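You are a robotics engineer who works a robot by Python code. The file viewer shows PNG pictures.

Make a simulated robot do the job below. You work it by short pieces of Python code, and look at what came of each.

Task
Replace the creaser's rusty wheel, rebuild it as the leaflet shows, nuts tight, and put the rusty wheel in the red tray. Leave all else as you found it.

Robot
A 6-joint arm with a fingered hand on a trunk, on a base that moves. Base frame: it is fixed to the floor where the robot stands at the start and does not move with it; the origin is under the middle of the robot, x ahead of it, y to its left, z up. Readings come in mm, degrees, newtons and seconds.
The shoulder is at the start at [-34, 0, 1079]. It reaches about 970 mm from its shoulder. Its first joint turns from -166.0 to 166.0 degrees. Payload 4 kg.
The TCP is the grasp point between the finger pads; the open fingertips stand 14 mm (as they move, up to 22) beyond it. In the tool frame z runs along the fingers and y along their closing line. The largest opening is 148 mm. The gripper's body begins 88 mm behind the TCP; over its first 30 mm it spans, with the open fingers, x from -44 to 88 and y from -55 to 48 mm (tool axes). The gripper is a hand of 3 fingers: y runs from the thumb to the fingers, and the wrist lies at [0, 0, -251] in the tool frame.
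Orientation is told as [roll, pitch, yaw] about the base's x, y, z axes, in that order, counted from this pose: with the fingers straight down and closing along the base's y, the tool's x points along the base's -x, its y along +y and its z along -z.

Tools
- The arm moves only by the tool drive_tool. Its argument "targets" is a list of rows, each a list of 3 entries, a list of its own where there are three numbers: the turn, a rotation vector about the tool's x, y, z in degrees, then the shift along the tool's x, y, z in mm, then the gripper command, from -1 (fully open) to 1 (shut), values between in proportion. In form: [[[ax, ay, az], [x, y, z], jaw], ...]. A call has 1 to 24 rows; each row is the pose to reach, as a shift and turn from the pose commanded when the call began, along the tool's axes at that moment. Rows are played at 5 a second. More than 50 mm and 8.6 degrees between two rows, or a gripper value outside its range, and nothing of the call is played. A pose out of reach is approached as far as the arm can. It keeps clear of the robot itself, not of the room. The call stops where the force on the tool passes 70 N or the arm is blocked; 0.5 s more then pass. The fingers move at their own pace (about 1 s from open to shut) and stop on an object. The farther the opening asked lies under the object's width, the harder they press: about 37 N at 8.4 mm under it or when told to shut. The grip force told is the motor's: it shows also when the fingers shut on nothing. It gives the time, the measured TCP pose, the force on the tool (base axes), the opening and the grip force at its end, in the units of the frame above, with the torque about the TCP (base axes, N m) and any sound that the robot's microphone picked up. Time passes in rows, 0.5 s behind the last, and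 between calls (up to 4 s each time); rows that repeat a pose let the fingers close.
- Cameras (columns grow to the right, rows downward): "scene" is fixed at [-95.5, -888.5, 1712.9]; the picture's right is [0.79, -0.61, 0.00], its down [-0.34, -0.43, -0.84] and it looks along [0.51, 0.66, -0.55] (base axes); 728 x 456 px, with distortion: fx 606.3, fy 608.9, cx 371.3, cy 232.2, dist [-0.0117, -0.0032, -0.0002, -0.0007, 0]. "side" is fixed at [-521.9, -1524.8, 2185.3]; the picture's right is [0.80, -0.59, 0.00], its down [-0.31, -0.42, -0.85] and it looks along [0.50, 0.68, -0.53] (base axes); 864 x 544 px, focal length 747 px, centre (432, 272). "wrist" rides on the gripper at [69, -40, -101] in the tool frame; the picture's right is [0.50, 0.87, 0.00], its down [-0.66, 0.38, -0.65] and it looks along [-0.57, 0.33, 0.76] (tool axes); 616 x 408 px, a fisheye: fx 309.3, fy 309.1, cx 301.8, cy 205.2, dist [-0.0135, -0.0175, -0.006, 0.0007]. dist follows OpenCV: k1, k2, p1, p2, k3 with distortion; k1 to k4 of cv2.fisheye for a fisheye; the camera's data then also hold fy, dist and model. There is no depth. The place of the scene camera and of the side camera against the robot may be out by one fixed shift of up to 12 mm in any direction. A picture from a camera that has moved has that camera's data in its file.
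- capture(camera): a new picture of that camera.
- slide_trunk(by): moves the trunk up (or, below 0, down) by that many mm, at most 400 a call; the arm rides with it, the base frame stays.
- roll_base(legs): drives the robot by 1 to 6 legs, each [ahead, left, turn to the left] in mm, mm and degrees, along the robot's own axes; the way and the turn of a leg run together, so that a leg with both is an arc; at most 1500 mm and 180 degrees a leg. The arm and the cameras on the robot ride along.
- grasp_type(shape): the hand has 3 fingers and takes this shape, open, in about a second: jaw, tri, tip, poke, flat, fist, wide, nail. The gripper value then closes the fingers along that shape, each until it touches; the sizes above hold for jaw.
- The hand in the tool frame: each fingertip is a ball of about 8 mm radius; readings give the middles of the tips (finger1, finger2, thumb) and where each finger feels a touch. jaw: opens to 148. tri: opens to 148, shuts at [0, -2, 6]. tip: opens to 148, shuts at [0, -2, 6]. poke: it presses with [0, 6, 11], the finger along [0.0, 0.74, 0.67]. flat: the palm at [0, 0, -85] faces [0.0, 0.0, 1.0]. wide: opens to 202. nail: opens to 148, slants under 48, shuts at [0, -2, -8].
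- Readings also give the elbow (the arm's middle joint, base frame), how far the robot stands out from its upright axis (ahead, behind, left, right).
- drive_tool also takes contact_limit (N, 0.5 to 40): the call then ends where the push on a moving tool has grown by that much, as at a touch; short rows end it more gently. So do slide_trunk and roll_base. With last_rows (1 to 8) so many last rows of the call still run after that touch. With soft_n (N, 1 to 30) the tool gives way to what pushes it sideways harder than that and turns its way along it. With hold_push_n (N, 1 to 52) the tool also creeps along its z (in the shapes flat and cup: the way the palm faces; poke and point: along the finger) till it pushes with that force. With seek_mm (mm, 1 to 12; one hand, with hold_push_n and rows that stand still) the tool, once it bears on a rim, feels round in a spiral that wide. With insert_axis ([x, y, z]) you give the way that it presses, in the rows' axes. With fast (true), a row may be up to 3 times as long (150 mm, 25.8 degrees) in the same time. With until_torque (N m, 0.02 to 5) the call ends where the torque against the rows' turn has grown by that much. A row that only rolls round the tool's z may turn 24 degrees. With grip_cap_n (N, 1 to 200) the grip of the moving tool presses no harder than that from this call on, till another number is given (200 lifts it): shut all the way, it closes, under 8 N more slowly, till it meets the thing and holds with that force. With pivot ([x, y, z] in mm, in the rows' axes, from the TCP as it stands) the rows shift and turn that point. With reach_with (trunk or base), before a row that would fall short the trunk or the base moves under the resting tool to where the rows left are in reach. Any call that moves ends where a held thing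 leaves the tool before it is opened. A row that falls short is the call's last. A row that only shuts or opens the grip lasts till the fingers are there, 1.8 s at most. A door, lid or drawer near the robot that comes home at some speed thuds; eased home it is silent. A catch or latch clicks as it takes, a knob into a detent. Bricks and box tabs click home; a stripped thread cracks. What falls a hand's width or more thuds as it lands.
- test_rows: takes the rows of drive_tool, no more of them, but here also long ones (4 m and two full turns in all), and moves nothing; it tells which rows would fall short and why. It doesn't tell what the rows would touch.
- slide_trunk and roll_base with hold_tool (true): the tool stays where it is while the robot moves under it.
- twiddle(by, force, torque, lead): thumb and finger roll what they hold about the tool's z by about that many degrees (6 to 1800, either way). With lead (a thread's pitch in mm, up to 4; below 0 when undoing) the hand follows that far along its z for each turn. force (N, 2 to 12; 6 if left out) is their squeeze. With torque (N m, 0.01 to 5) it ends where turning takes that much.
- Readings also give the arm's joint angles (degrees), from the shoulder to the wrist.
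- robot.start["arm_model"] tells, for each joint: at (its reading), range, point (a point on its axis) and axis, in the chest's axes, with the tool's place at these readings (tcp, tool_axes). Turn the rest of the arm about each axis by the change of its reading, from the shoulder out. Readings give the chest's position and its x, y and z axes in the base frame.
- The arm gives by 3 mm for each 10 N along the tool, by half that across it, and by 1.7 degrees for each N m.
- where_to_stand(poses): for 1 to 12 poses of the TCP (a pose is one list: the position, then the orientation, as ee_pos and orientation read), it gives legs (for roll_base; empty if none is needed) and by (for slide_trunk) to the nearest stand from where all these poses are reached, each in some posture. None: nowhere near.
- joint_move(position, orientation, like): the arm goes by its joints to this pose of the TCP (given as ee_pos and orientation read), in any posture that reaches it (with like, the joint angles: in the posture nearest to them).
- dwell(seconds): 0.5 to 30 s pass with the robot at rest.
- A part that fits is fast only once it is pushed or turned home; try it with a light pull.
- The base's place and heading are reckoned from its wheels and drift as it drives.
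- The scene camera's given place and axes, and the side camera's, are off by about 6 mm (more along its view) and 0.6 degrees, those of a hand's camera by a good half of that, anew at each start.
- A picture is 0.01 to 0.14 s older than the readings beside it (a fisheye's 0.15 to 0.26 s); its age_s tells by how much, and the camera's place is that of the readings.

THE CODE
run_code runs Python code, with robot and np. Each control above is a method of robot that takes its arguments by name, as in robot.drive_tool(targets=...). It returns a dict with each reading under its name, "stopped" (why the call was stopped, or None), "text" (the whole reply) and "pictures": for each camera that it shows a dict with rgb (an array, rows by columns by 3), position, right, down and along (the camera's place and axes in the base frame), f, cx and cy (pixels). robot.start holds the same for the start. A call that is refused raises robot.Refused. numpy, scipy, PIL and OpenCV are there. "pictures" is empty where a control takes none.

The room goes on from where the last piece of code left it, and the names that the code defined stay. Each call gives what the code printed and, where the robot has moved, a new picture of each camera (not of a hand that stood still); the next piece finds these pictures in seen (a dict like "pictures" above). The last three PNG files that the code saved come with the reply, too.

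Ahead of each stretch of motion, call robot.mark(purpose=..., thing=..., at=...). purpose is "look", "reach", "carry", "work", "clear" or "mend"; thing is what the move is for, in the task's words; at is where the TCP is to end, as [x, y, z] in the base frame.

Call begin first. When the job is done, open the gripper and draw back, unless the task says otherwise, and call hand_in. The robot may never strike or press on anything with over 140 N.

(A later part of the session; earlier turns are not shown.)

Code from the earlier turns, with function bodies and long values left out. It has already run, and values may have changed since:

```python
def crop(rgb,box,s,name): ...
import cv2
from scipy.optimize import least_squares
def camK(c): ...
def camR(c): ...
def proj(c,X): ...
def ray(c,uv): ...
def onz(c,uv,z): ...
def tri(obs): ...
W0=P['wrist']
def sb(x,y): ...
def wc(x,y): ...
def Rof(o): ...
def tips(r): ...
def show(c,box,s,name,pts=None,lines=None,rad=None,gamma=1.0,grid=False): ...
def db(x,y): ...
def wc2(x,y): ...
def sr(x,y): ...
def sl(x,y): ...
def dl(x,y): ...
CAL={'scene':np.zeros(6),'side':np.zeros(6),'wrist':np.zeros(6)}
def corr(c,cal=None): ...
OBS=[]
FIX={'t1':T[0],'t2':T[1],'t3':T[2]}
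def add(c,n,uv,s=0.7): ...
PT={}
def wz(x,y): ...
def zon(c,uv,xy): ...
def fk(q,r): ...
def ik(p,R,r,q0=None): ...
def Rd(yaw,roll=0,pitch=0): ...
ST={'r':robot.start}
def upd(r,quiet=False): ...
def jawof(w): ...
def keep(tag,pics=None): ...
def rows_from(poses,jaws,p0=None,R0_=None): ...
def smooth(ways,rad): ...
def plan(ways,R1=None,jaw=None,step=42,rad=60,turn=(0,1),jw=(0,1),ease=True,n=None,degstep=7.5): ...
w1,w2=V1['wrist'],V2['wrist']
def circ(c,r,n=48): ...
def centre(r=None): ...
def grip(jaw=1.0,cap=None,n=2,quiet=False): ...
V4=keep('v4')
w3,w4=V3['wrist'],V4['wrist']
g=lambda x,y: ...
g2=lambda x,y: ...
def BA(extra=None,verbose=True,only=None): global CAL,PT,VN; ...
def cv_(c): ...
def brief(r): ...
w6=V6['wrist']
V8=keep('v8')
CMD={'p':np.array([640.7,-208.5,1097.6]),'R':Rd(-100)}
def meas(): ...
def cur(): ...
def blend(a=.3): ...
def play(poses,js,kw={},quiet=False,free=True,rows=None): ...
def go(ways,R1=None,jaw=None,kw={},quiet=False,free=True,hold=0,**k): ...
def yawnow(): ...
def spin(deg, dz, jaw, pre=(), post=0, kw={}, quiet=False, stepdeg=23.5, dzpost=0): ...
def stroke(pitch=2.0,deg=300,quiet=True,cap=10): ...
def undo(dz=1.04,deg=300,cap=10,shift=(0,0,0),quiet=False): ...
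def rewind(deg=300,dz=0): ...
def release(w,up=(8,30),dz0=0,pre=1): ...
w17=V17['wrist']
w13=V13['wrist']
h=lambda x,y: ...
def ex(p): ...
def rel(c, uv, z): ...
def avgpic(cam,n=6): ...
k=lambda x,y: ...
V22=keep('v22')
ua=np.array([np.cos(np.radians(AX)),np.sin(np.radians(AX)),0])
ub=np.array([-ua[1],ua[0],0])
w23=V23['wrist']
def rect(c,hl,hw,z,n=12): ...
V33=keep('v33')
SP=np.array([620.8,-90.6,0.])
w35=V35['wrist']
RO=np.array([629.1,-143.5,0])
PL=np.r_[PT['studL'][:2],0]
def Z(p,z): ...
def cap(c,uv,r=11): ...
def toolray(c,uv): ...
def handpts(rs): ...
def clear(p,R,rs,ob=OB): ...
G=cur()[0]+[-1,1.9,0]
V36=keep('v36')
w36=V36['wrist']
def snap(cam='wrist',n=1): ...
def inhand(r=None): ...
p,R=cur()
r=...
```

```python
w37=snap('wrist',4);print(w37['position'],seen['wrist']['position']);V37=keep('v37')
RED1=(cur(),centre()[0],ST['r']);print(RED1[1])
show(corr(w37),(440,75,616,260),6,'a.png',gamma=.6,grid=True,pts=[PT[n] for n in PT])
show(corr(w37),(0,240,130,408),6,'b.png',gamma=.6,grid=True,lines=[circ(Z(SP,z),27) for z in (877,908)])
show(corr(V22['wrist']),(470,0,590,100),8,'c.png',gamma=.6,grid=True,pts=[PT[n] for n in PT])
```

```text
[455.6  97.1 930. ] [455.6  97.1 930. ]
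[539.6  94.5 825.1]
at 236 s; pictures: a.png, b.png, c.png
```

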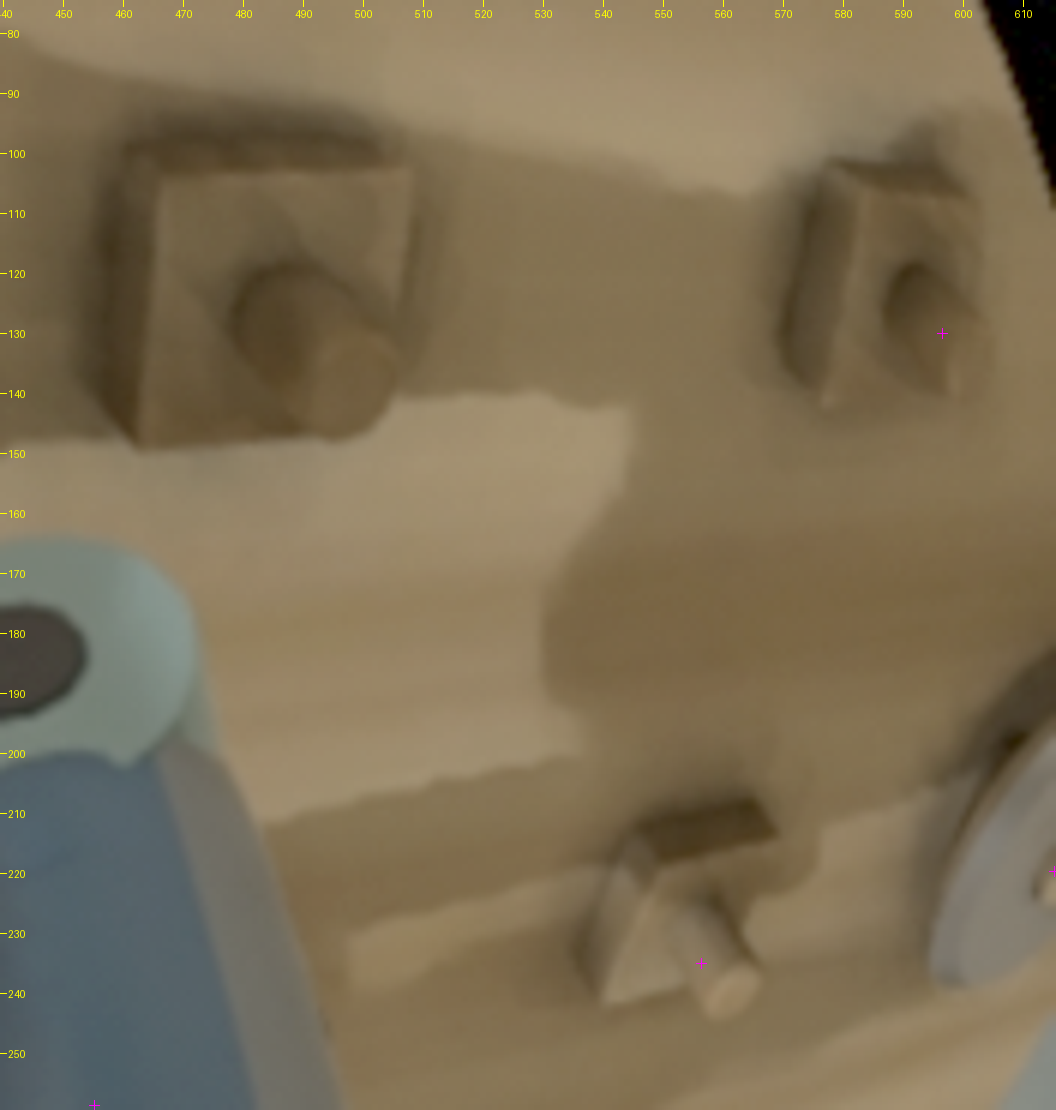

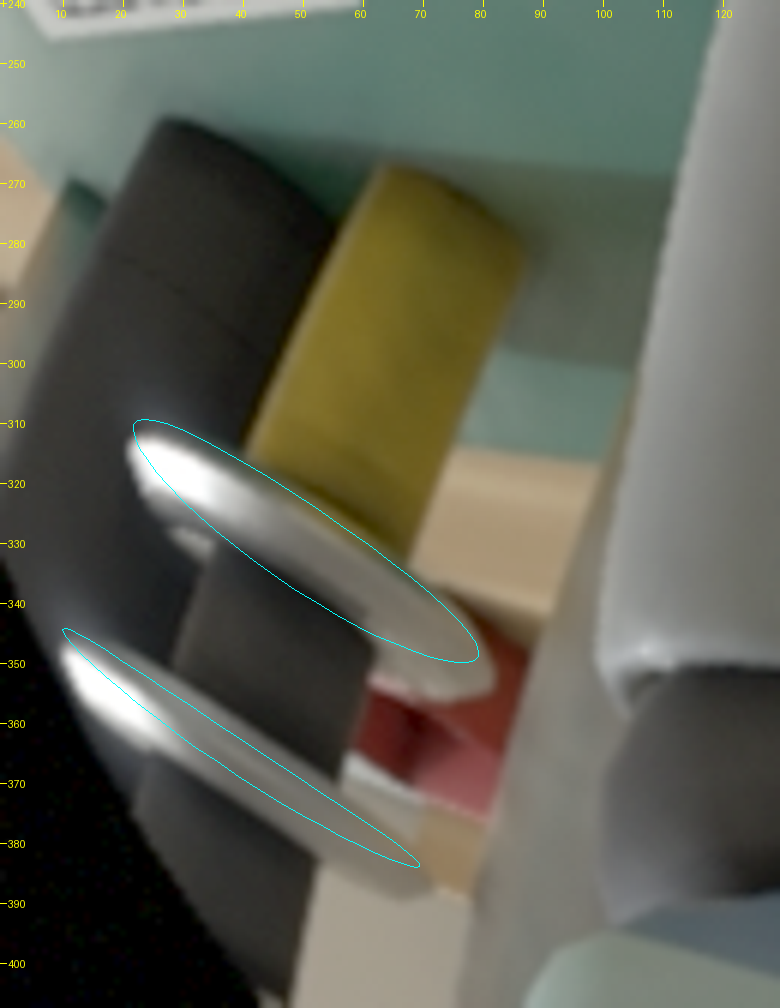

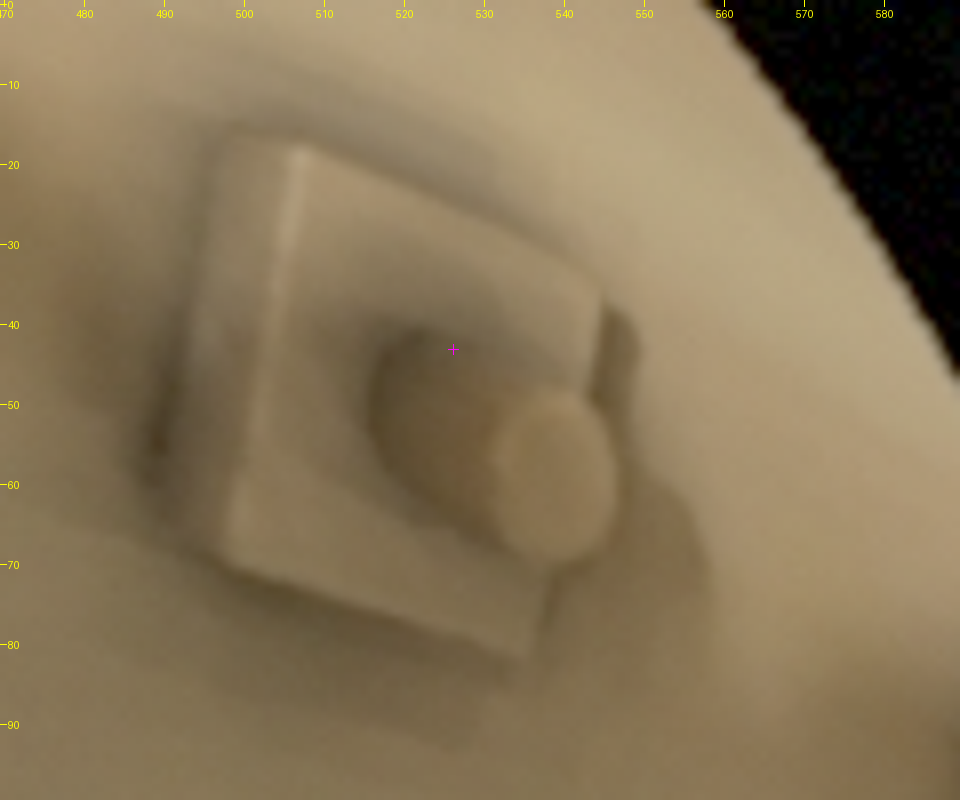

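```python
c=corr(w37)
B=onz(c,(460,98.5),809);print('E bottom',B,'top',zon(c,(466.3,104),B))
for zt in (815.5,):
    q=[onz(c,u,zt) for u in [(466.3,104),(508,102.3),(462.7,149)]];print(q);PE=(q[1]+q[2])/2;print('padE',PE,'peg top',zon(c,(497,139),PE))
    q=[onz(c,u,zt) for u in [(548.7,219),(569.3,213),(540.3,241.7)]];PC=(q[1]+q[2])/2;print('padC',PC,'peg top',zon(c,(561.5,239.5),PC))
    c2=corr(V22['wrist']);q=[onz(c2,u,zt) for u in [(507,17.5),(544.7,36.5),(535.5,82),(497.5,70)]];PD=np.mean(q,0);print('padD',q,PD,'peg top',zon(c2,(538.7,59.3),PD))
    print('peg dia',np.linalg.norm(onz(c2,(538.7,48),826)-onz(c2,(538.7,70.5),826)))
robot.mark(purpose='clear',thing="red spacer",at=[535,95,870])
r=release(44,up=(10,40),dz0=0.3)
SPT=np.array([621.4,-90.2,0])
robot.mark(purpose='reach',thing="top wheel",at=[618,-91,1040])
G=SPT-ua*3
r=go([(535,95,1150),Z(G,1150),Z(G,1112)],Rd(-31.5),jawof(68),rad=60,jw=(.3,.9),hold=1)
```

```text
E bottom [500.6 164.  809. ] top [500.6 164.1 815.5]
[array([500.5, 164.1, 815.5]), array([496.6, 187. , 815.5]), array([523.2, 168.1, 815.5])]
padE [509.9 177.6 815.5] peg top [510.4 177.3 827.1]
padC [580.5 273.8 815.5] peg top [581.  273.5 827. ]
padD [array([585.1, 177.2, 815.5]), array([582.5, 200.6, 815.5]), array([605.1, 204.2, 815.5]), array([608.6, 180.9, 815.5])] [595.3 190.7 815.5] peg top [595.  190.7 826.7]
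peg dia 9.730755459261607
t 238.2 pos [535.2, 95.8, 871.9] ori [-0.3, 0.0, -31.2] F [1.0, -0.1, -0.7] T [-0.02, 0.01, 0.03] w 43.8 gf 0.1 stop None {}
   tips [[25.2, 15.6, 5.8], [-26.3, 14.9, 6.3], [-0.1, -29.5, 5.2]] touch None
t 241.3 pos [618.3, -92.7, 1111.1] ori [0.0, 0.0, -31.5] F [0.3, -0.9, -0.2] T [0.02, -0.01, 0.03] w 67.1 gf 0.1 stop None {}
   tips [[36.1, 20.5, 5.5], [-35.7, 21.0, 5.7], [1.4, -42.0, 5.7]] touch None
at 241 s; pictures: scene, wrist, side
```

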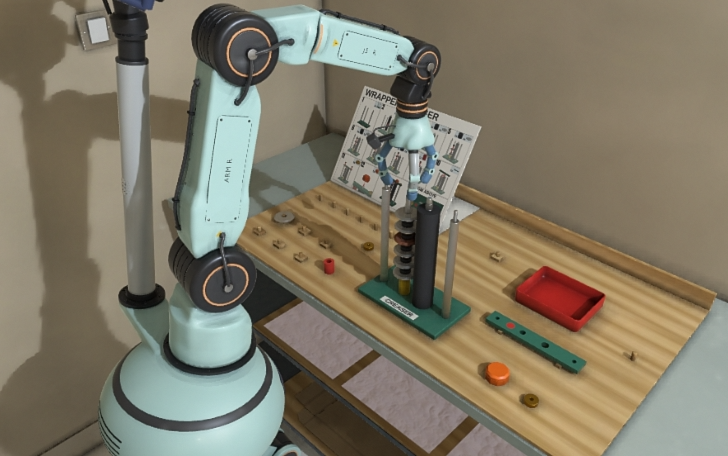

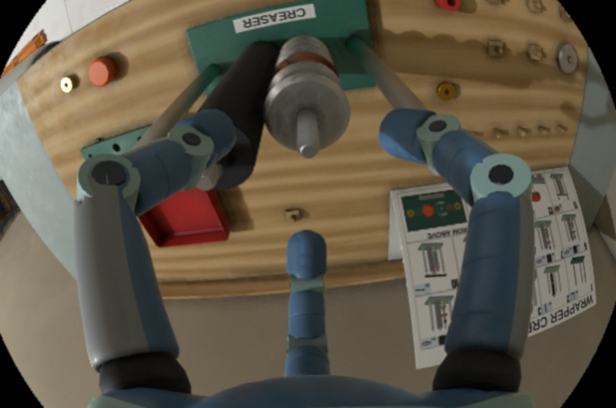

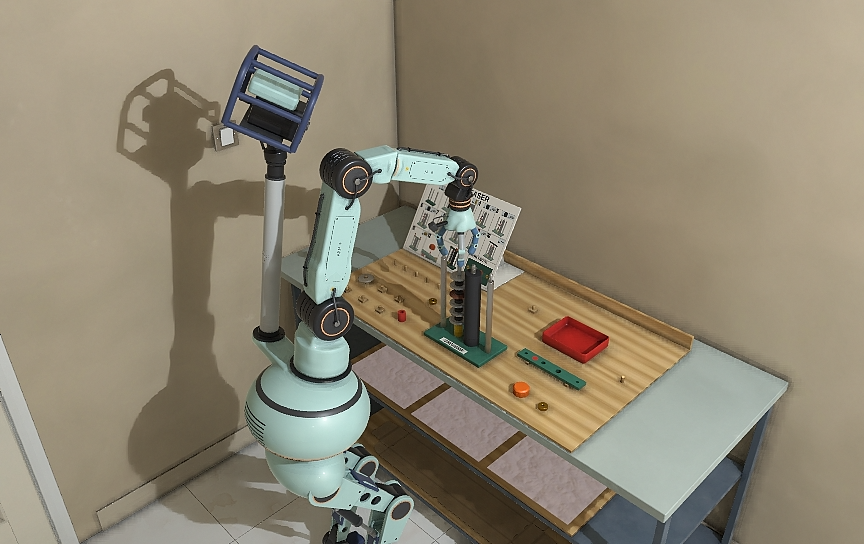

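```python
w38=snap('wrist',2);V38=keep('v38')
L=[circ(Z(SPT,1035.5),27),circ(Z(SPT,1039),22.5),circ(Z(SPT,1081.5),3.8),circ(Z(RO+[.6,.4,0],1069),22.5),circ(Z(PL+[.6,.4,0],1070),8.5)]
show(corr(w38),(190,30,440,200),5.5,'a.png',gamma=.7,lines=L,grid=True)
print(CMD['p'])
```

```text
[ 618.4  -91.3 1111.7]
at 241 s; pictures: a.png
```

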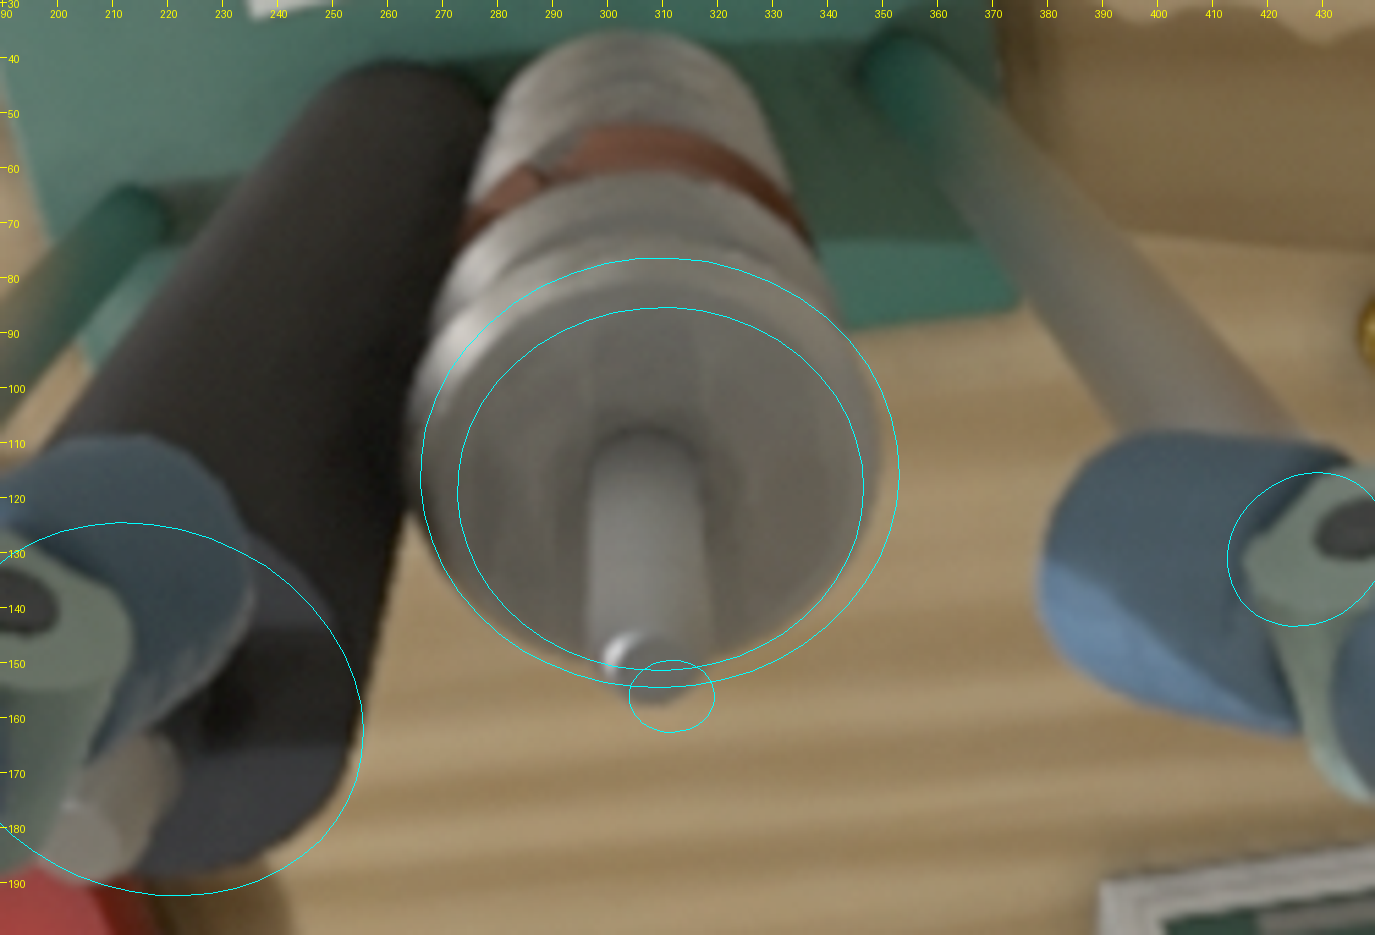

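```python
print(rel(w38,(307.6,151.3),1081.5))
G=cur()[0]+[-1.0,0,0];G[2]=1040.5
r=go([G],kw={'contact_limit':4},step=8,ease=False,free=False)
if r['stopped'] is None: r=grip(1.0,12);print(inhand())
```

```text
[  0.2   0.6 -29.6]
t 244.6 pos [618.1, -92.2, 1039.9] ori [0.0, 0.0, -31.5] F [0.3, 0.3, 0.2] T [0.01, 0.05, -0.02] w 67.1 gf 0.0 stop None {}
   tips [[36.1, 20.5, 5.5], [-35.7, 21.0, 5.7], [1.4, -42.0, 5.7]] touch None
t 246.0 pos [618.2, -92.2, 1039.5] ori [0.0, 0.0, -31.5] F [0.36, 0.02, 0.06] T [0.0, 0.0, -0.01] w 50.2 gf 11.9 stop None {}
   tips [[26.4, 15.5, 5.4], [-31.1, 18.3, 5.0], [0.6, -29.7, 5.8]] touch [[23.3, 13.2, 5.2], [-26.4, 16.4, 5.2], [-1.0, -25.0, 4.9]]
   centre (array([ 622. ,  -91.8, 1034.1]), np.float64(32.2596209074214))
[-3.1  2.4  5.4]
at 246 s; pictures: scene, wrist, side
```

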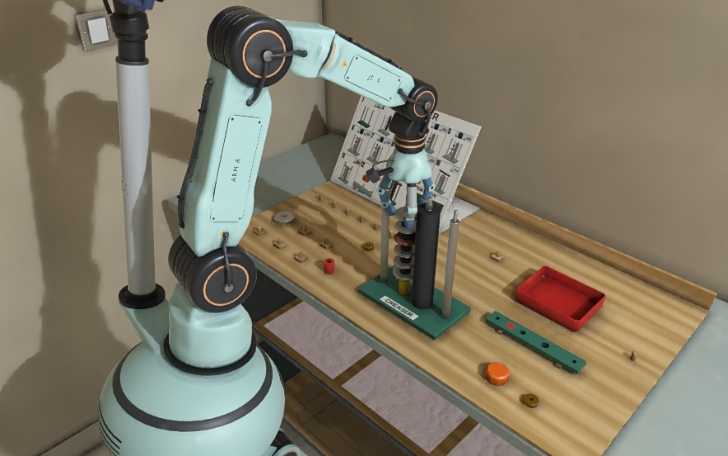

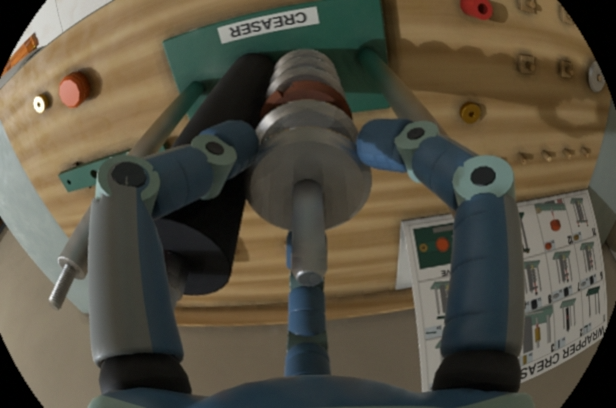

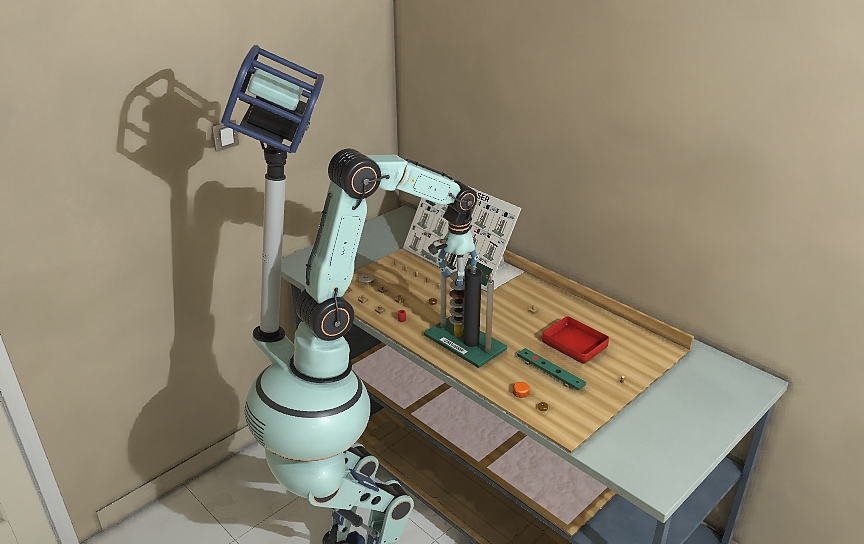

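```python
V39=keep('v39');w39=snap('wrist',2)
show(corr(w39),(230,110,390,300),5.5,'a.png',gamma=.6,grid=True)
show(corr(w39),(30,0,400,320),3.4,'b.png',gamma=.7,grid=True)
show(corr(w38),(170,0,400,200),5,'c.png',gamma=.7,grid=True)
```

```text
at 246 s; pictures: a.png, b.png, c.png
```

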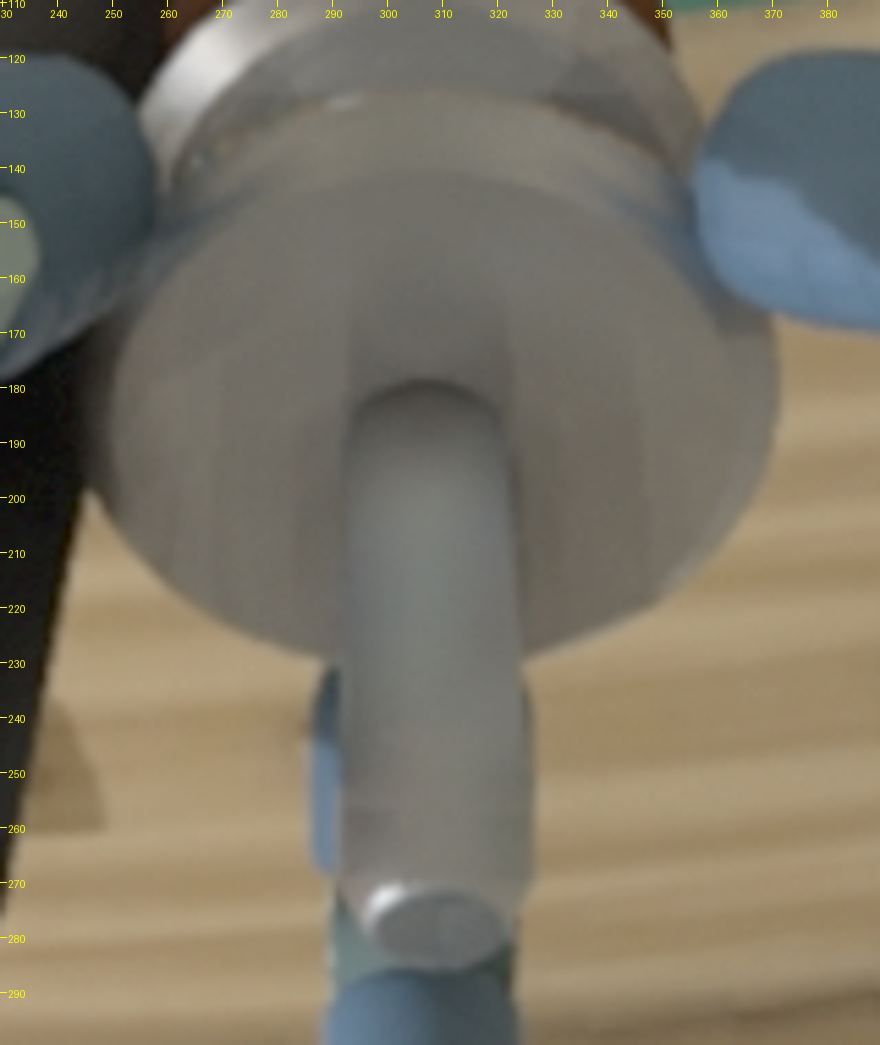

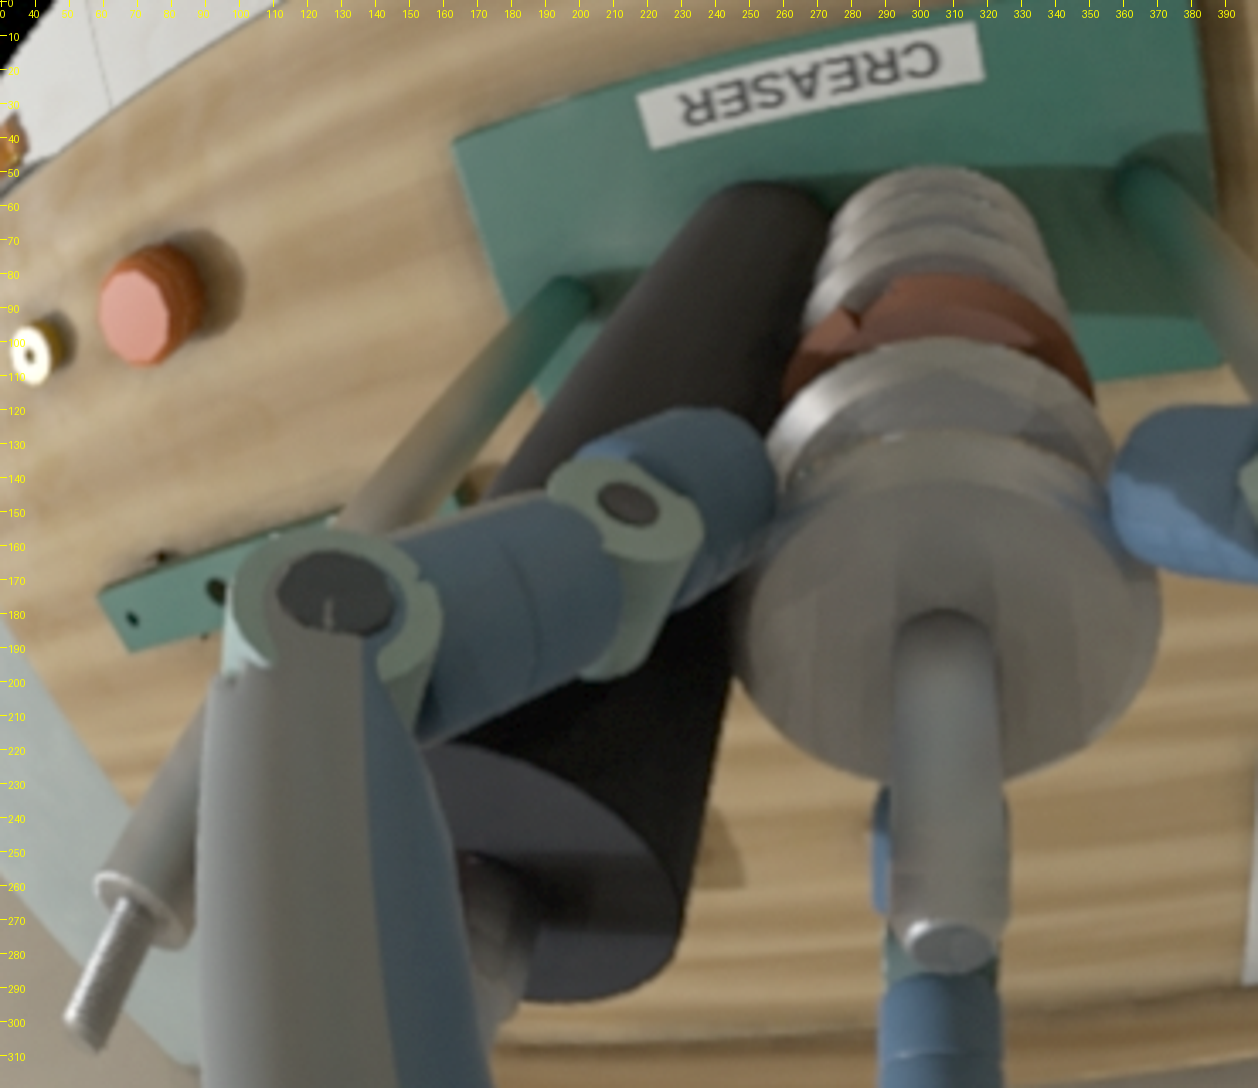

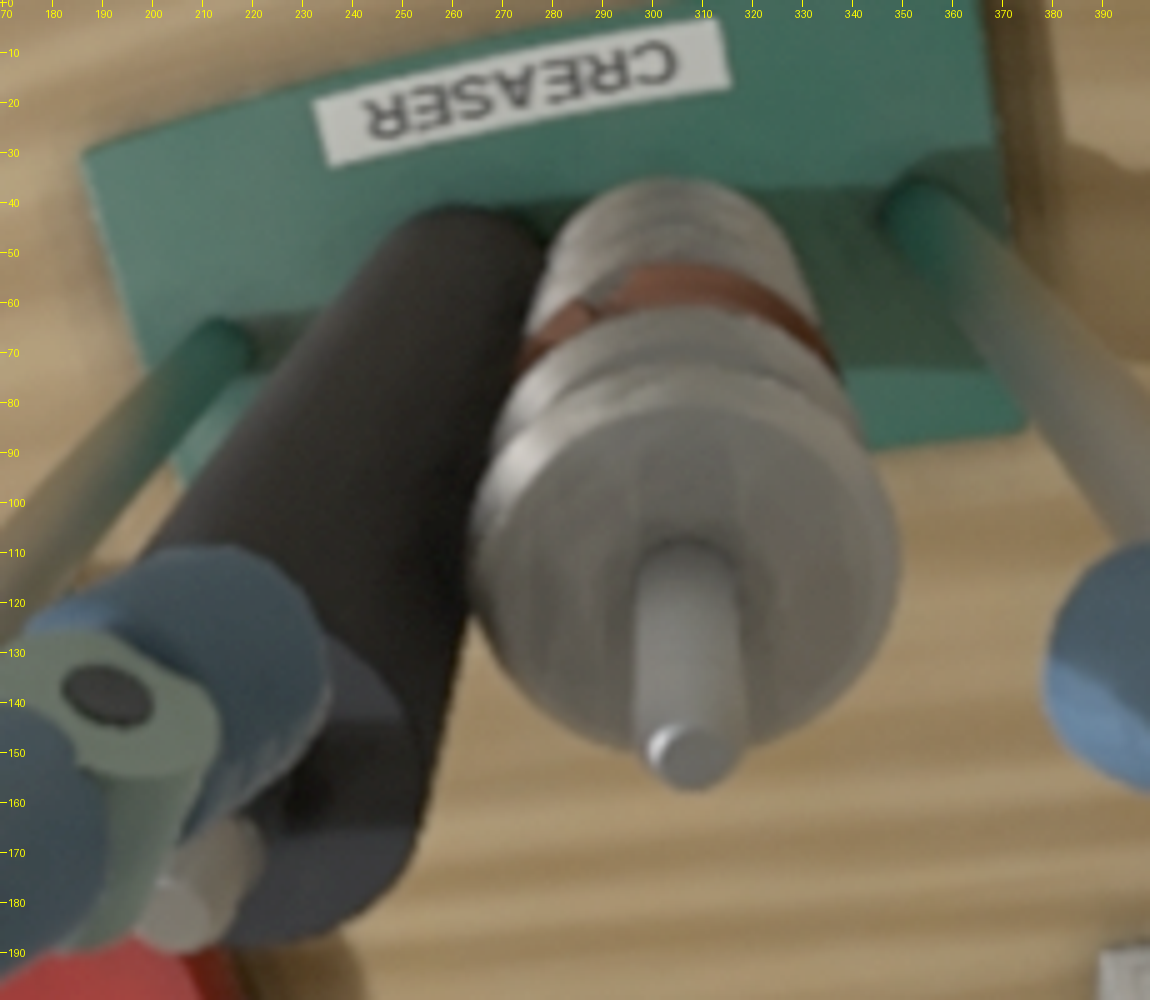

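```python
a=lambda x,y:(30+x/3.4-.5,y/3.4-.5)
for n,u in [('sptop',(309.5,278.6)),('studR',a(84,1032)),('bFR',a(452,144)),('lab1',a(637,96)),('lab2',a(652,150)),('lab3',a(985,79)),('lab4',a(976,21))]: add(w39,n,u,.7)
a=lambda x,y:(170+x/5-.5,y/5-.5)
for n,u in [('sptop',(307.8,151.3)),('shaft',a(176,914)),('bFR',a(81,153)),('lab1',a(311,101)),('lab2',a(329,168)),('lab3',a(733,88)),('lab4',a(717,18))]: add(w38,n,u,.7)
a=lambda x,y:(50+x/3-.5,y/3-.5)
for n,u in [('sptop',(306.6,230.6)),('studR',a(85,832)),('bFR',a(361,138)),('lab1',a(512,92)),('lab2',a(526,135)),('lab3',a(799,62)),('lab4',a(788,17))]: add(w36,n,u,.7)
add(w23,'sptop',(318,86.7),.7);add(w23,'shaft',(265,179.5),.7);add(w6,'shaft',(347.3,16.3),1);add(w13,'shaft',h(345,806),1.2)
add(V4['scene'],'shaft',(429.3,197.5),.8);add(V33['scene'],'sptop',(408.5,194),.8)
PT.pop('spin');OBS[:]=[o for o in OBS if o[1]!='spin']
for c_,n,u in [(w37,'padC',(561.5,239.5)),(V22['wrist'],'padD',(538.7,59.3))]: add(c_,n,u,1)
OBS[:]=[(c_,n,u,(3 if (n in('padC','padD','padB','padA') and (c_['name']!='wrist' or c_ is w3 or c_ is w4)) else s)) for c_,n,u,s in OBS]
TOUCH=[(w39,'sptop',(3.5,.4)),(w36,'sptop',(4.2,.3)),(V8['wrist'],None,None)][:2]
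def BA2(verbose=True):
    global CAL,PT,VN
    names=sorted({n for c,n,u,s in OBS if n not in FIX})
    X0=np.array([PT[n] if n in PT else tri([(corr(c),u) for c,m,u,s in OBS if m==n])[0] for n in names])
    cams={id(c):c for c,n,u,s in OBS};wv=[k for k,c in cams.items() if c['name']=='wrist'];nv=len(wv)
    grp={k:[q for q in OBS if id(q[0])==k] for k in cams}
    U={k:np.array([q[2] for q in o]) for k,o in grp.items()};SG={k:np.array([q[3] for q in o])[:,None] for k,o in grp.items()}
    o0=21+6*nv
    def unpack(x):
        cal={'scene':x[0:6].copy(),'side':x[6:12].copy(),'wrist':x[12:18]}
        cal['scene'][:3]+=x[18:21];cal['side'][:3]+=x[18:21]
        pts=dict(FIX);pts.update(zip(names,x[o0:].reshape(-1,3)));return cal,pts,dict(zip(wv,x[21:o0].reshape(-1,6)))
    def res(x):
        cal,p,vn=unpack(x);r=[x[0:3]/5,x[3:6]/.5,x[6:9]/5,x[9:12]/.5,x[12:15]/3,x[15:18]/.3,x[18:21]/6]
        for k in wv: r.append(vn[k]/np.array([.9,.9,.9,.12,.12,.12])/(4 if cams[k] is W0 else (3 if cams[k] in (w2,w17,w23,w6) else 1)) if False else vn[k]/np.array([.9,.9,.9,.12,.12,.12])/(4 if k==id(W0) else (2.5 if k in map(id,(w2,w17,w23,w6)) else 1)))
        for k,c in cams.items():
            cc=corr(c,{'wrist':cal['wrist']+vn[k]}) if k in vn else corr(c,cal)
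            r.append(((proj(cc,[p[q[1]] for q in grp[k]])-U[k])/SG[k]).ravel())
        e=[(p[a][2]-p[b][2])/s for a,b,s in [('bFL','bFR',.5),('bBR','bFR',.5),('studL','studR',.3),('barFL','barFR',.5),('barBR','barFR',.5),('dot','barFR',.5),('padA','padB',1),('rest1','rest2',1),('trayBL','trayFL',1),('leafTL','leafTR',1),('padC','padD',.5),('padC','padB',1),('padC','new',1),('lab1','bFR',.5),('lab2','bFR',.5),('lab3','bFR',.5),('lab4','bFR',.5)]]
        e+=[(p['barFR'][2]-1081)/.8,(p['bFR'][2]-819.3)/1.2,(p['boardFL'][2]-809.3)/1,(p['rest1'][2]-815.5)/2,(p['padC'][2]-827)/1]
        u=p['studR']-p['studL'];u=u/np.linalg.norm(u);nrm=np.array([-u[1],u[0],0]);e+=[(p[n]-p['studL'])@nrm/.4 for n in('sptop','dot','knobtop','shaft')]
        for c,n,off in TOUCH: e+=list((p[n][:2]-(np.array(c['r']['ee_pos'])+camR(c).T@vn[id(c)][:3])[:2]-off)/.5)
        r.append(np.array(e));return np.concatenate(r)
    x0=np.r_[CAL['scene'],CAL['side'],CAL['wrist'],np.zeros(3+6*nv),X0.ravel()]
    so=least_squares(res,x0,loss='soft_l1',f_scale=2,max_nfev=25)
    CAL,PT,VN=unpack(so.x); sd=np.sqrt(np.diag(np.linalg.pinv(so.jac.T@so.jac)))
    for k in CAL: print(k,np.round(CAL[k],2).tolist())
    print('wrist sd',sd[12:18].round(2).tolist())
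    for k in wv: print('  view',cams[k]['r']['clock'],(camR(cams[k]).T@VN[k][:3]).round(1),VN[k][3:].round(2).tolist())
    for i,n in enumerate(names): print(n,PT[n],'+-',sd[o0+3*i:o0+3+3*i],' res',[round(float(np.linalg.norm(proj(cv_(c),PT[n])[0]-u)),1) for c,m,u,s in OBS if m==n])
BA2()
```

```text
scene [-8.29, -10.62, -6.56, 0.46, -0.11, 0.34]
side [-0.96, -3.06, -8.61, -0.09, 0.26, -0.17]
wrist [-2.17, 1.97, 1.47, -0.12, 0.02, -0.16]
wrist sd [0.4, 0.6, 0.8, 0.11, 0.12, 0.13]
  view 0.0 [ 2.1  1.4 -2.2] [0.11, 0.06, -0.02]
  view 5.7 [1.4 0.3 1.7] [-0.01, 0.11, 0.0]
  view 3.0 [0.2 0.6 0.4] [0.11, -0.01, 0.05]
  view 9.8 [ 0.9 -0.6 -1. ] [0.1, 0.01, 0.03]
  view 12.8 [ 0.  -0.3  0.6] [0.02, 0.04, -0.06]
  view 23.1 [-1.2 -0.3  1.8] [-0.0, -0.16, -0.01]
  view 123.4 [-0.2 -1.5 -0.2] [0.06, 0.05, -0.02]
  view 108.7 [-0.2  0.4  0.2] [-0.03, 0.08, -0.04]
  view 25.2 [-0.2  0.4 -0.4] [-0.02, -0.0, 0.0]
  view 64.7 [-0.3  0.5 -0.5] [-0.03, 0.0, 0.0]
  view 88.0 [ 0.3 -0.7 -0.5] [-0.03, -0.01, -0.0]
  view 83.7 [ 0.1 -0.7 -0.4] [-0.03, 0.01, 0.0]
  view 178.6 [-1.   0.3  0.2] [-0.1, -0.09, -0.0]
  view 187.3 [ 0.5 -0.4  2.4] [0.09, -0.35, 0.05]
  view 246.0 [-0.1  0.9 -0.4] [0.08, 0.02, 0.03]
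  view 241.3 [0.7 0.9 3.1] [-0.07, -0.09, -0.1]
  view 228.2 [-0.3 -0.8 -0.5] [-0.03, 0.03, 0.05]
  view 236.2 [ 0.3 -0.4 -0.2] [0.0, 0.04, -0.01]
  view 182.2 [ 0.  -0.5 -0.4] [-0.0, 0.02, 0.02]
bBR [ 706.2 -220.6  820.8] +- [1.  1.  1.1]  res [0.3, 0.2, 0.1, 0.7, 0.8, 0.2, 0.8]
bFL [546.3 -14.9 820.8] +- [1.3 1.5 1.1]  res [0.2, 0.8, 0.6, 1.1, 0.1]
bFR [ 580.2 -239.8  820.8] +- [0.8 0.8 1. ]  res [1.3, 0.4, 0.6, 0.7, 1.1, 0.6, 0.4, 0.6, 0.9, 1.0, 0.6, 0.0, 0.4]
barBR [ 659.2 -223.4 1078.9] +- [0.6 0.8 0.8]  res [0.4, 0.3, 0.6, 0.9, 0.9]
barFL [ 592.1  -13.4 1079.3] +- [0.7 0.9 0.8]  res [0.5, 0.5, 0.3, 0.8, 0.6, 1.9, 0.8]
barFR [ 624.3 -229.4 1079.1] +- [0.5 0.5 0.7]  res [0.4, 0.5, 2.5, 0.9, 0.2, 1.0, 2.5, 0.2, 0.2, 0.3]
boardFL [404.4 408.9 809.3] +- [2.4 3.9 1. ]  res [0.1, 0.2]
dot [ 616.7  -61.4 1079.3] +- [0.5 0.6 0.8]  res [1.3, 0.4, 0.3, 0.5, 0.5, 1.2, 0.8, 1.1]
knobtop [ 629.4 -143.9 1101.5] +- [0.5 0.6 1. ]  res [0.3, 0.2, 0.1, 0.2, 0.2]
lab1 [ 575.8 -177.6  820.8] +- [0.9 0.9 1.1]  res [0.1, 0.2, 0.1]
lab2 [ 594.  -174.9  820.8] +- [0.9 0.8 1.1]  res [0.2, 0.3, 0.2]
lab3 [578.7 -74.4 820.5] +- [1.  0.9 1.1]  res [0.3, 0.8, 0.4]
lab4 [560.6 -77.  820.8] +- [1.  0.9 1.1]  res [0.6, 0.8, 0.4]
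leafTL [ 943.   485.2 1073.1] +- [18.1 24.2 11.9]  res [0.3, 0.4]
leafTR [1004.1   69.4 1073.1] +- [18.9 17.6 11.9]  res [0.2, 0.3]
new [570.1 356.3 826.7] +- [1.5 2.2 1.3]  res [0.4, 0.2, 0.4, 0.2, 0.6]
padA [483.8 339.1 826.8] +- [ 7.8 11.1  1.7]  res [0.2, 0.2]
padB [498.1 255.2 826.8] +- [4.7 6.1 1.3]  res [1.4, 0.9, 2.1]
padC [581.5 272.3 826.8] +- [1.4 1.7 0.9]  res [3.9, 4.6, 0.2, 0.9, 0.6]
padD [594.9 189.6 826.9] +- [1.  1.4 1. ]  res [4.6, 4.9, 1.2, 0.5, 0.3]
rest1 [ 723.7 -304.5  813.9] +- [1.7 1.2 1.4]  res [1.5, 0.9, 1.6, 0.4, 2.0]
rest2 [ 748.2 -441.2  813.3] +- [1.7 1.3 1.6]  res [0.3, 0.5, 0.5, 0.8, 0.9]
shaft [ 629.7 -143.9 1092.4] +- [0.4 0.6 0.9]  res [1.0, 0.4, 0.7, 0.9, 0.7]
sptop [ 621.2  -90.6 1081.6] +- [0.5 0.5 0.9]  res [0.4, 1.2, 0.3, 0.7, 0.5]
studL [ 611.8  -28.4 1091.4] +- [0.6 0.8 0.8]  res [0.6, 0.4, 0.7, 0.6, 0.2, 0.6, 0.5]
studR [ 639.5 -209.9 1091.4] +- [0.4 0.5 0.8]  res [0.2, 0.4, 1.1, 0.3, 0.9, 0.5, 0.5, 0.5, 0.4, 0.8, 0.5, 0.4]
trayBL [ 939.5 -235.9  840.4] +- [5.6 3.7 4.4]  res [0.3, 0.6, 0.8]
trayFL [ 817.9 -252.7  840.5] +- [4.9 3.5 4.4]  res [0.6, 1.4, 0.5]
at 246 s; pictures: none, as the robot has not moved
```

```python
SP=np.array([621.3,-90.6,0]);W6_0=(cur(),ST['r'])
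PE=np.array([510.1,177.4,0]);PD=np.array([595.1,190.5,0])
robot.mark(purpose='carry',thing="top wheel",at=[506.5,177,825])
p,R=cur()
r=go([Z(p,1098)],kw={'contact_limit':6},step=6,ease=False,free=False)
if r['stopped'] is None:
    off=R@np.r_[inhand()[:2],0];print(off)
    G=PE-off
    r=go([Z(p,1140),Z(G,1135),Z(G,862)],rad=60)
    r=go([Z(G,848)],step=5,hold=1)
```

```text
t 248.8 pos [617.2, -92.2, 1097.5] ori [0.0, 0.0, -31.5] F [0.1, 0.2, -0.8] T [0.01, 0.01, -0.01] w 50.1 gf 12.3 stop None {}
   tips [[27.5, 16.1, 4.8], [-31.1, 18.3, 5.0], [0.6, -29.7, 5.8]] touch [[22.8, 13.1, 5.3], [-26.7, 16.2, 6.0], [-0.4, -24.2, 5.3]]
[ 3.5  1.2 -0. ]
t 252.4 pos [505.1, 176.4, 862.9] ori [-0.1, 0.0, -31.6] F [0.2, 0.3, -2.0] T [0.0, 0.03, -0.03] w 49.9 gf 11.9 stop None {}
   tips [[26.1, 15.3, 5.4], [-31.1, 18.3, 5.0], [0.6, -29.7, 5.8]] touch [[21.5, 12.8, 5.1], [-27.3, 17.0, 4.2], [0.2, -25.5, 5.3]]
t 253.3 pos [505.4, 177.1, 847.4] ori [-0.1, -0.1, -31.6] F [0.5, 0.0, -1.7] T [0.0, 0.04, -0.01] w 49.9 gf 11.7 stop None {}
   tips [[26.1, 15.3, 5.4], [-31.1, 18.3, 5.0], [0.6, -29.7, 5.8]] touch [[21.1, 12.8, 4.6], [-27.0, 16.0, 4.8], [-0.8, -25.1, 5.1]]
at 253 s; pictures: scene, wrist, side
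```

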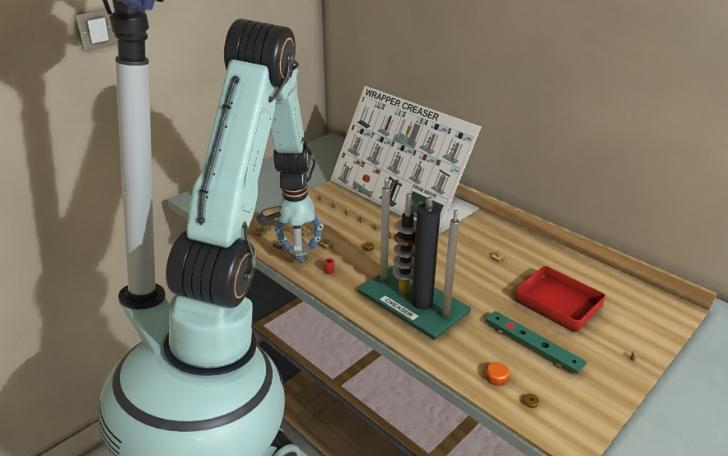

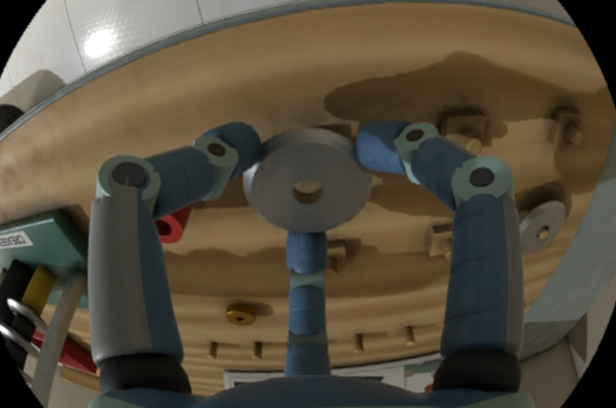

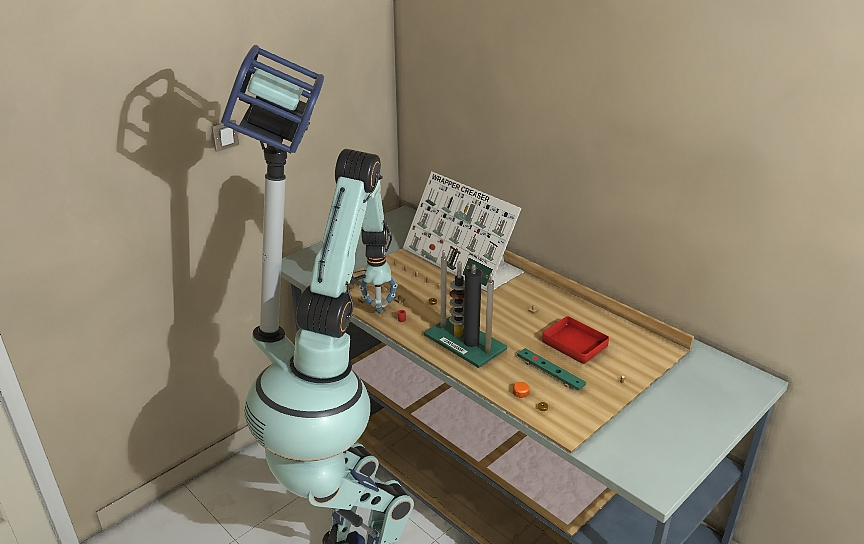

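```python
w40=snap('wrist',3)
def sq(c,hw,z): return rect(Z(c,0),hw,hw,z,6)
PB=PE+ub*83.7;PC=PD+ub*83.7
L=[sq(q,11.7,z) for q in (PE,PD,PB,PC) for z in (809.3,815.7)]+[circ(Z(q,827),4.85) for q in (PE,PD,PB,PC)]
p,R=meas();hc=p+R@np.r_[inhand()[:2],1.5]
show(corr(w40),(230,100,500,280),5,'a.png',gamma=.6,grid=True,lines=L+[circ(hc,6.5),circ(hc,23)])
print(hc,CMD['p'])
```

```text
[509.3 177.3 845.9] [506.3 176.5 847.8]
at 253 s; pictures: a.png
```

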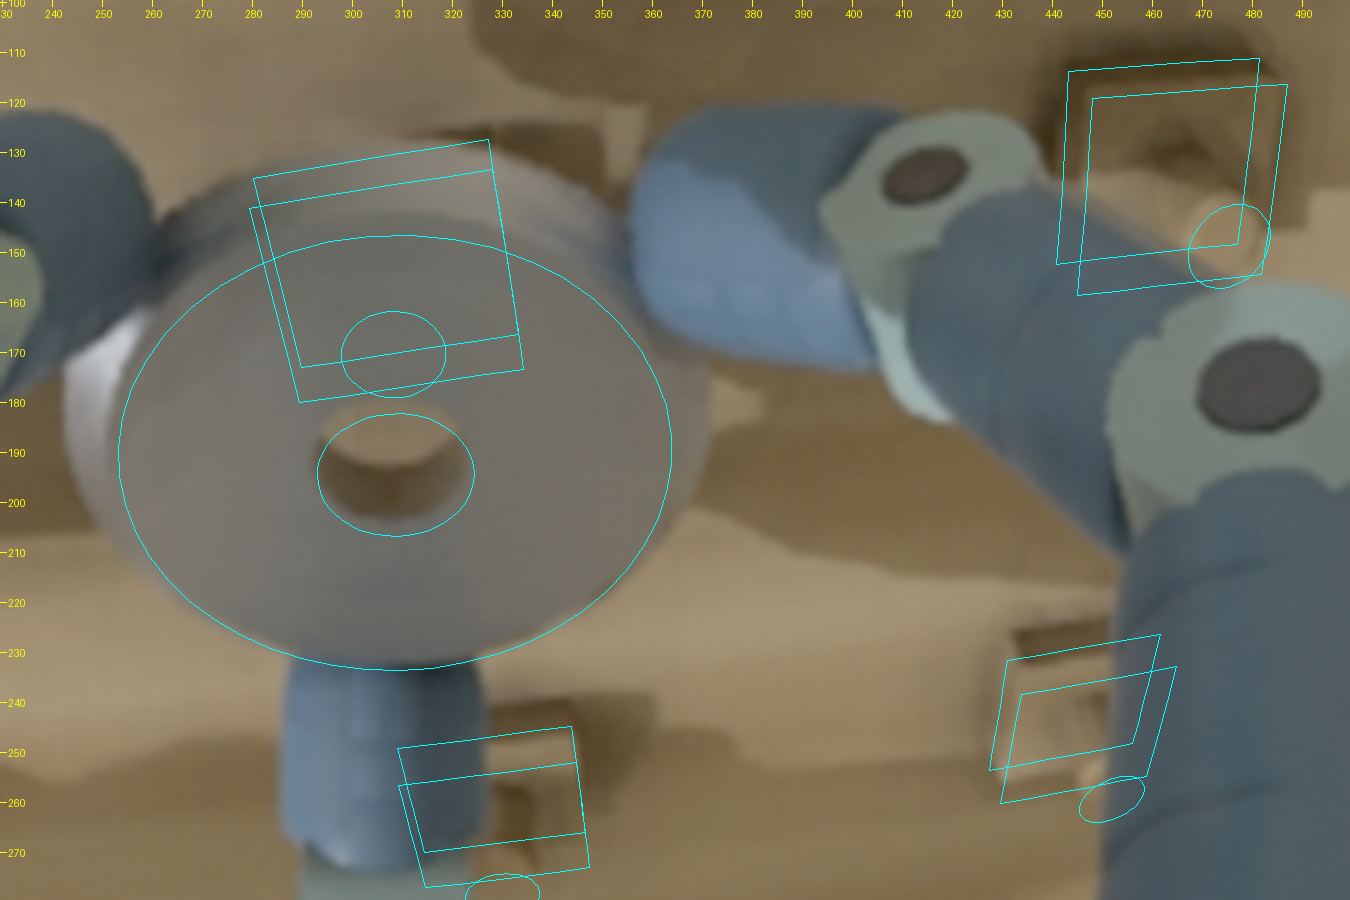

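```python
r=upd(robot.dwell(seconds=0.6));print(r['chest position'],r['joint angles'])
w41=snap('wrist',3)
show(corr(w41),(230,100,500,280),5,'a.png',gamma=.6,grid=True,lines=L)
def flow(a,b,box):
    A=a['rgb'][box[1]:box[3],box[0]:box[2]].astype(np.float32).mean(2);B=b['rgb'][box[1]:box[3],box[0]:box[2]].astype(np.float32).mean(2)
    M=np.eye(2,3,dtype=np.float32);cv2.findTransformECC(A,B,M,cv2.MOTION_TRANSLATION);return M[:,2]
print(flow(w40,w41,(200,290,285,370)),flow(w40,w41,(535,95,595,160)),w40['position'],w41['position'])
```

```text
t 253.9 pos [505.3, 177.0, 847.8] ori [0.0, -0.1, -31.6] F [-0.18, 0.01, -1.22] T [0.02, 0.02, 0.03] w 49.9 gf 12.4 stop None {}
   tips [[26.1, 15.3, 5.4], [-31.1, 18.3, 5.0], [0.6, -29.7, 5.8]] touch [[21.8, 12.4, 4.7], [-26.1, 15.5, 5.1], [-0.6, -25.0, 4.8]]
[162.0, -75.4, 1084.5] [-39.0, 21.4, 0.0, 124.3, -13.1, 27.5, -7.9]
[-0.3  2.9] [2.  2.2] [426.8 178.9 945.3] [426.6 178.8 945.7]
at 254 s; pictures: scene, wrist, side, a.png
```

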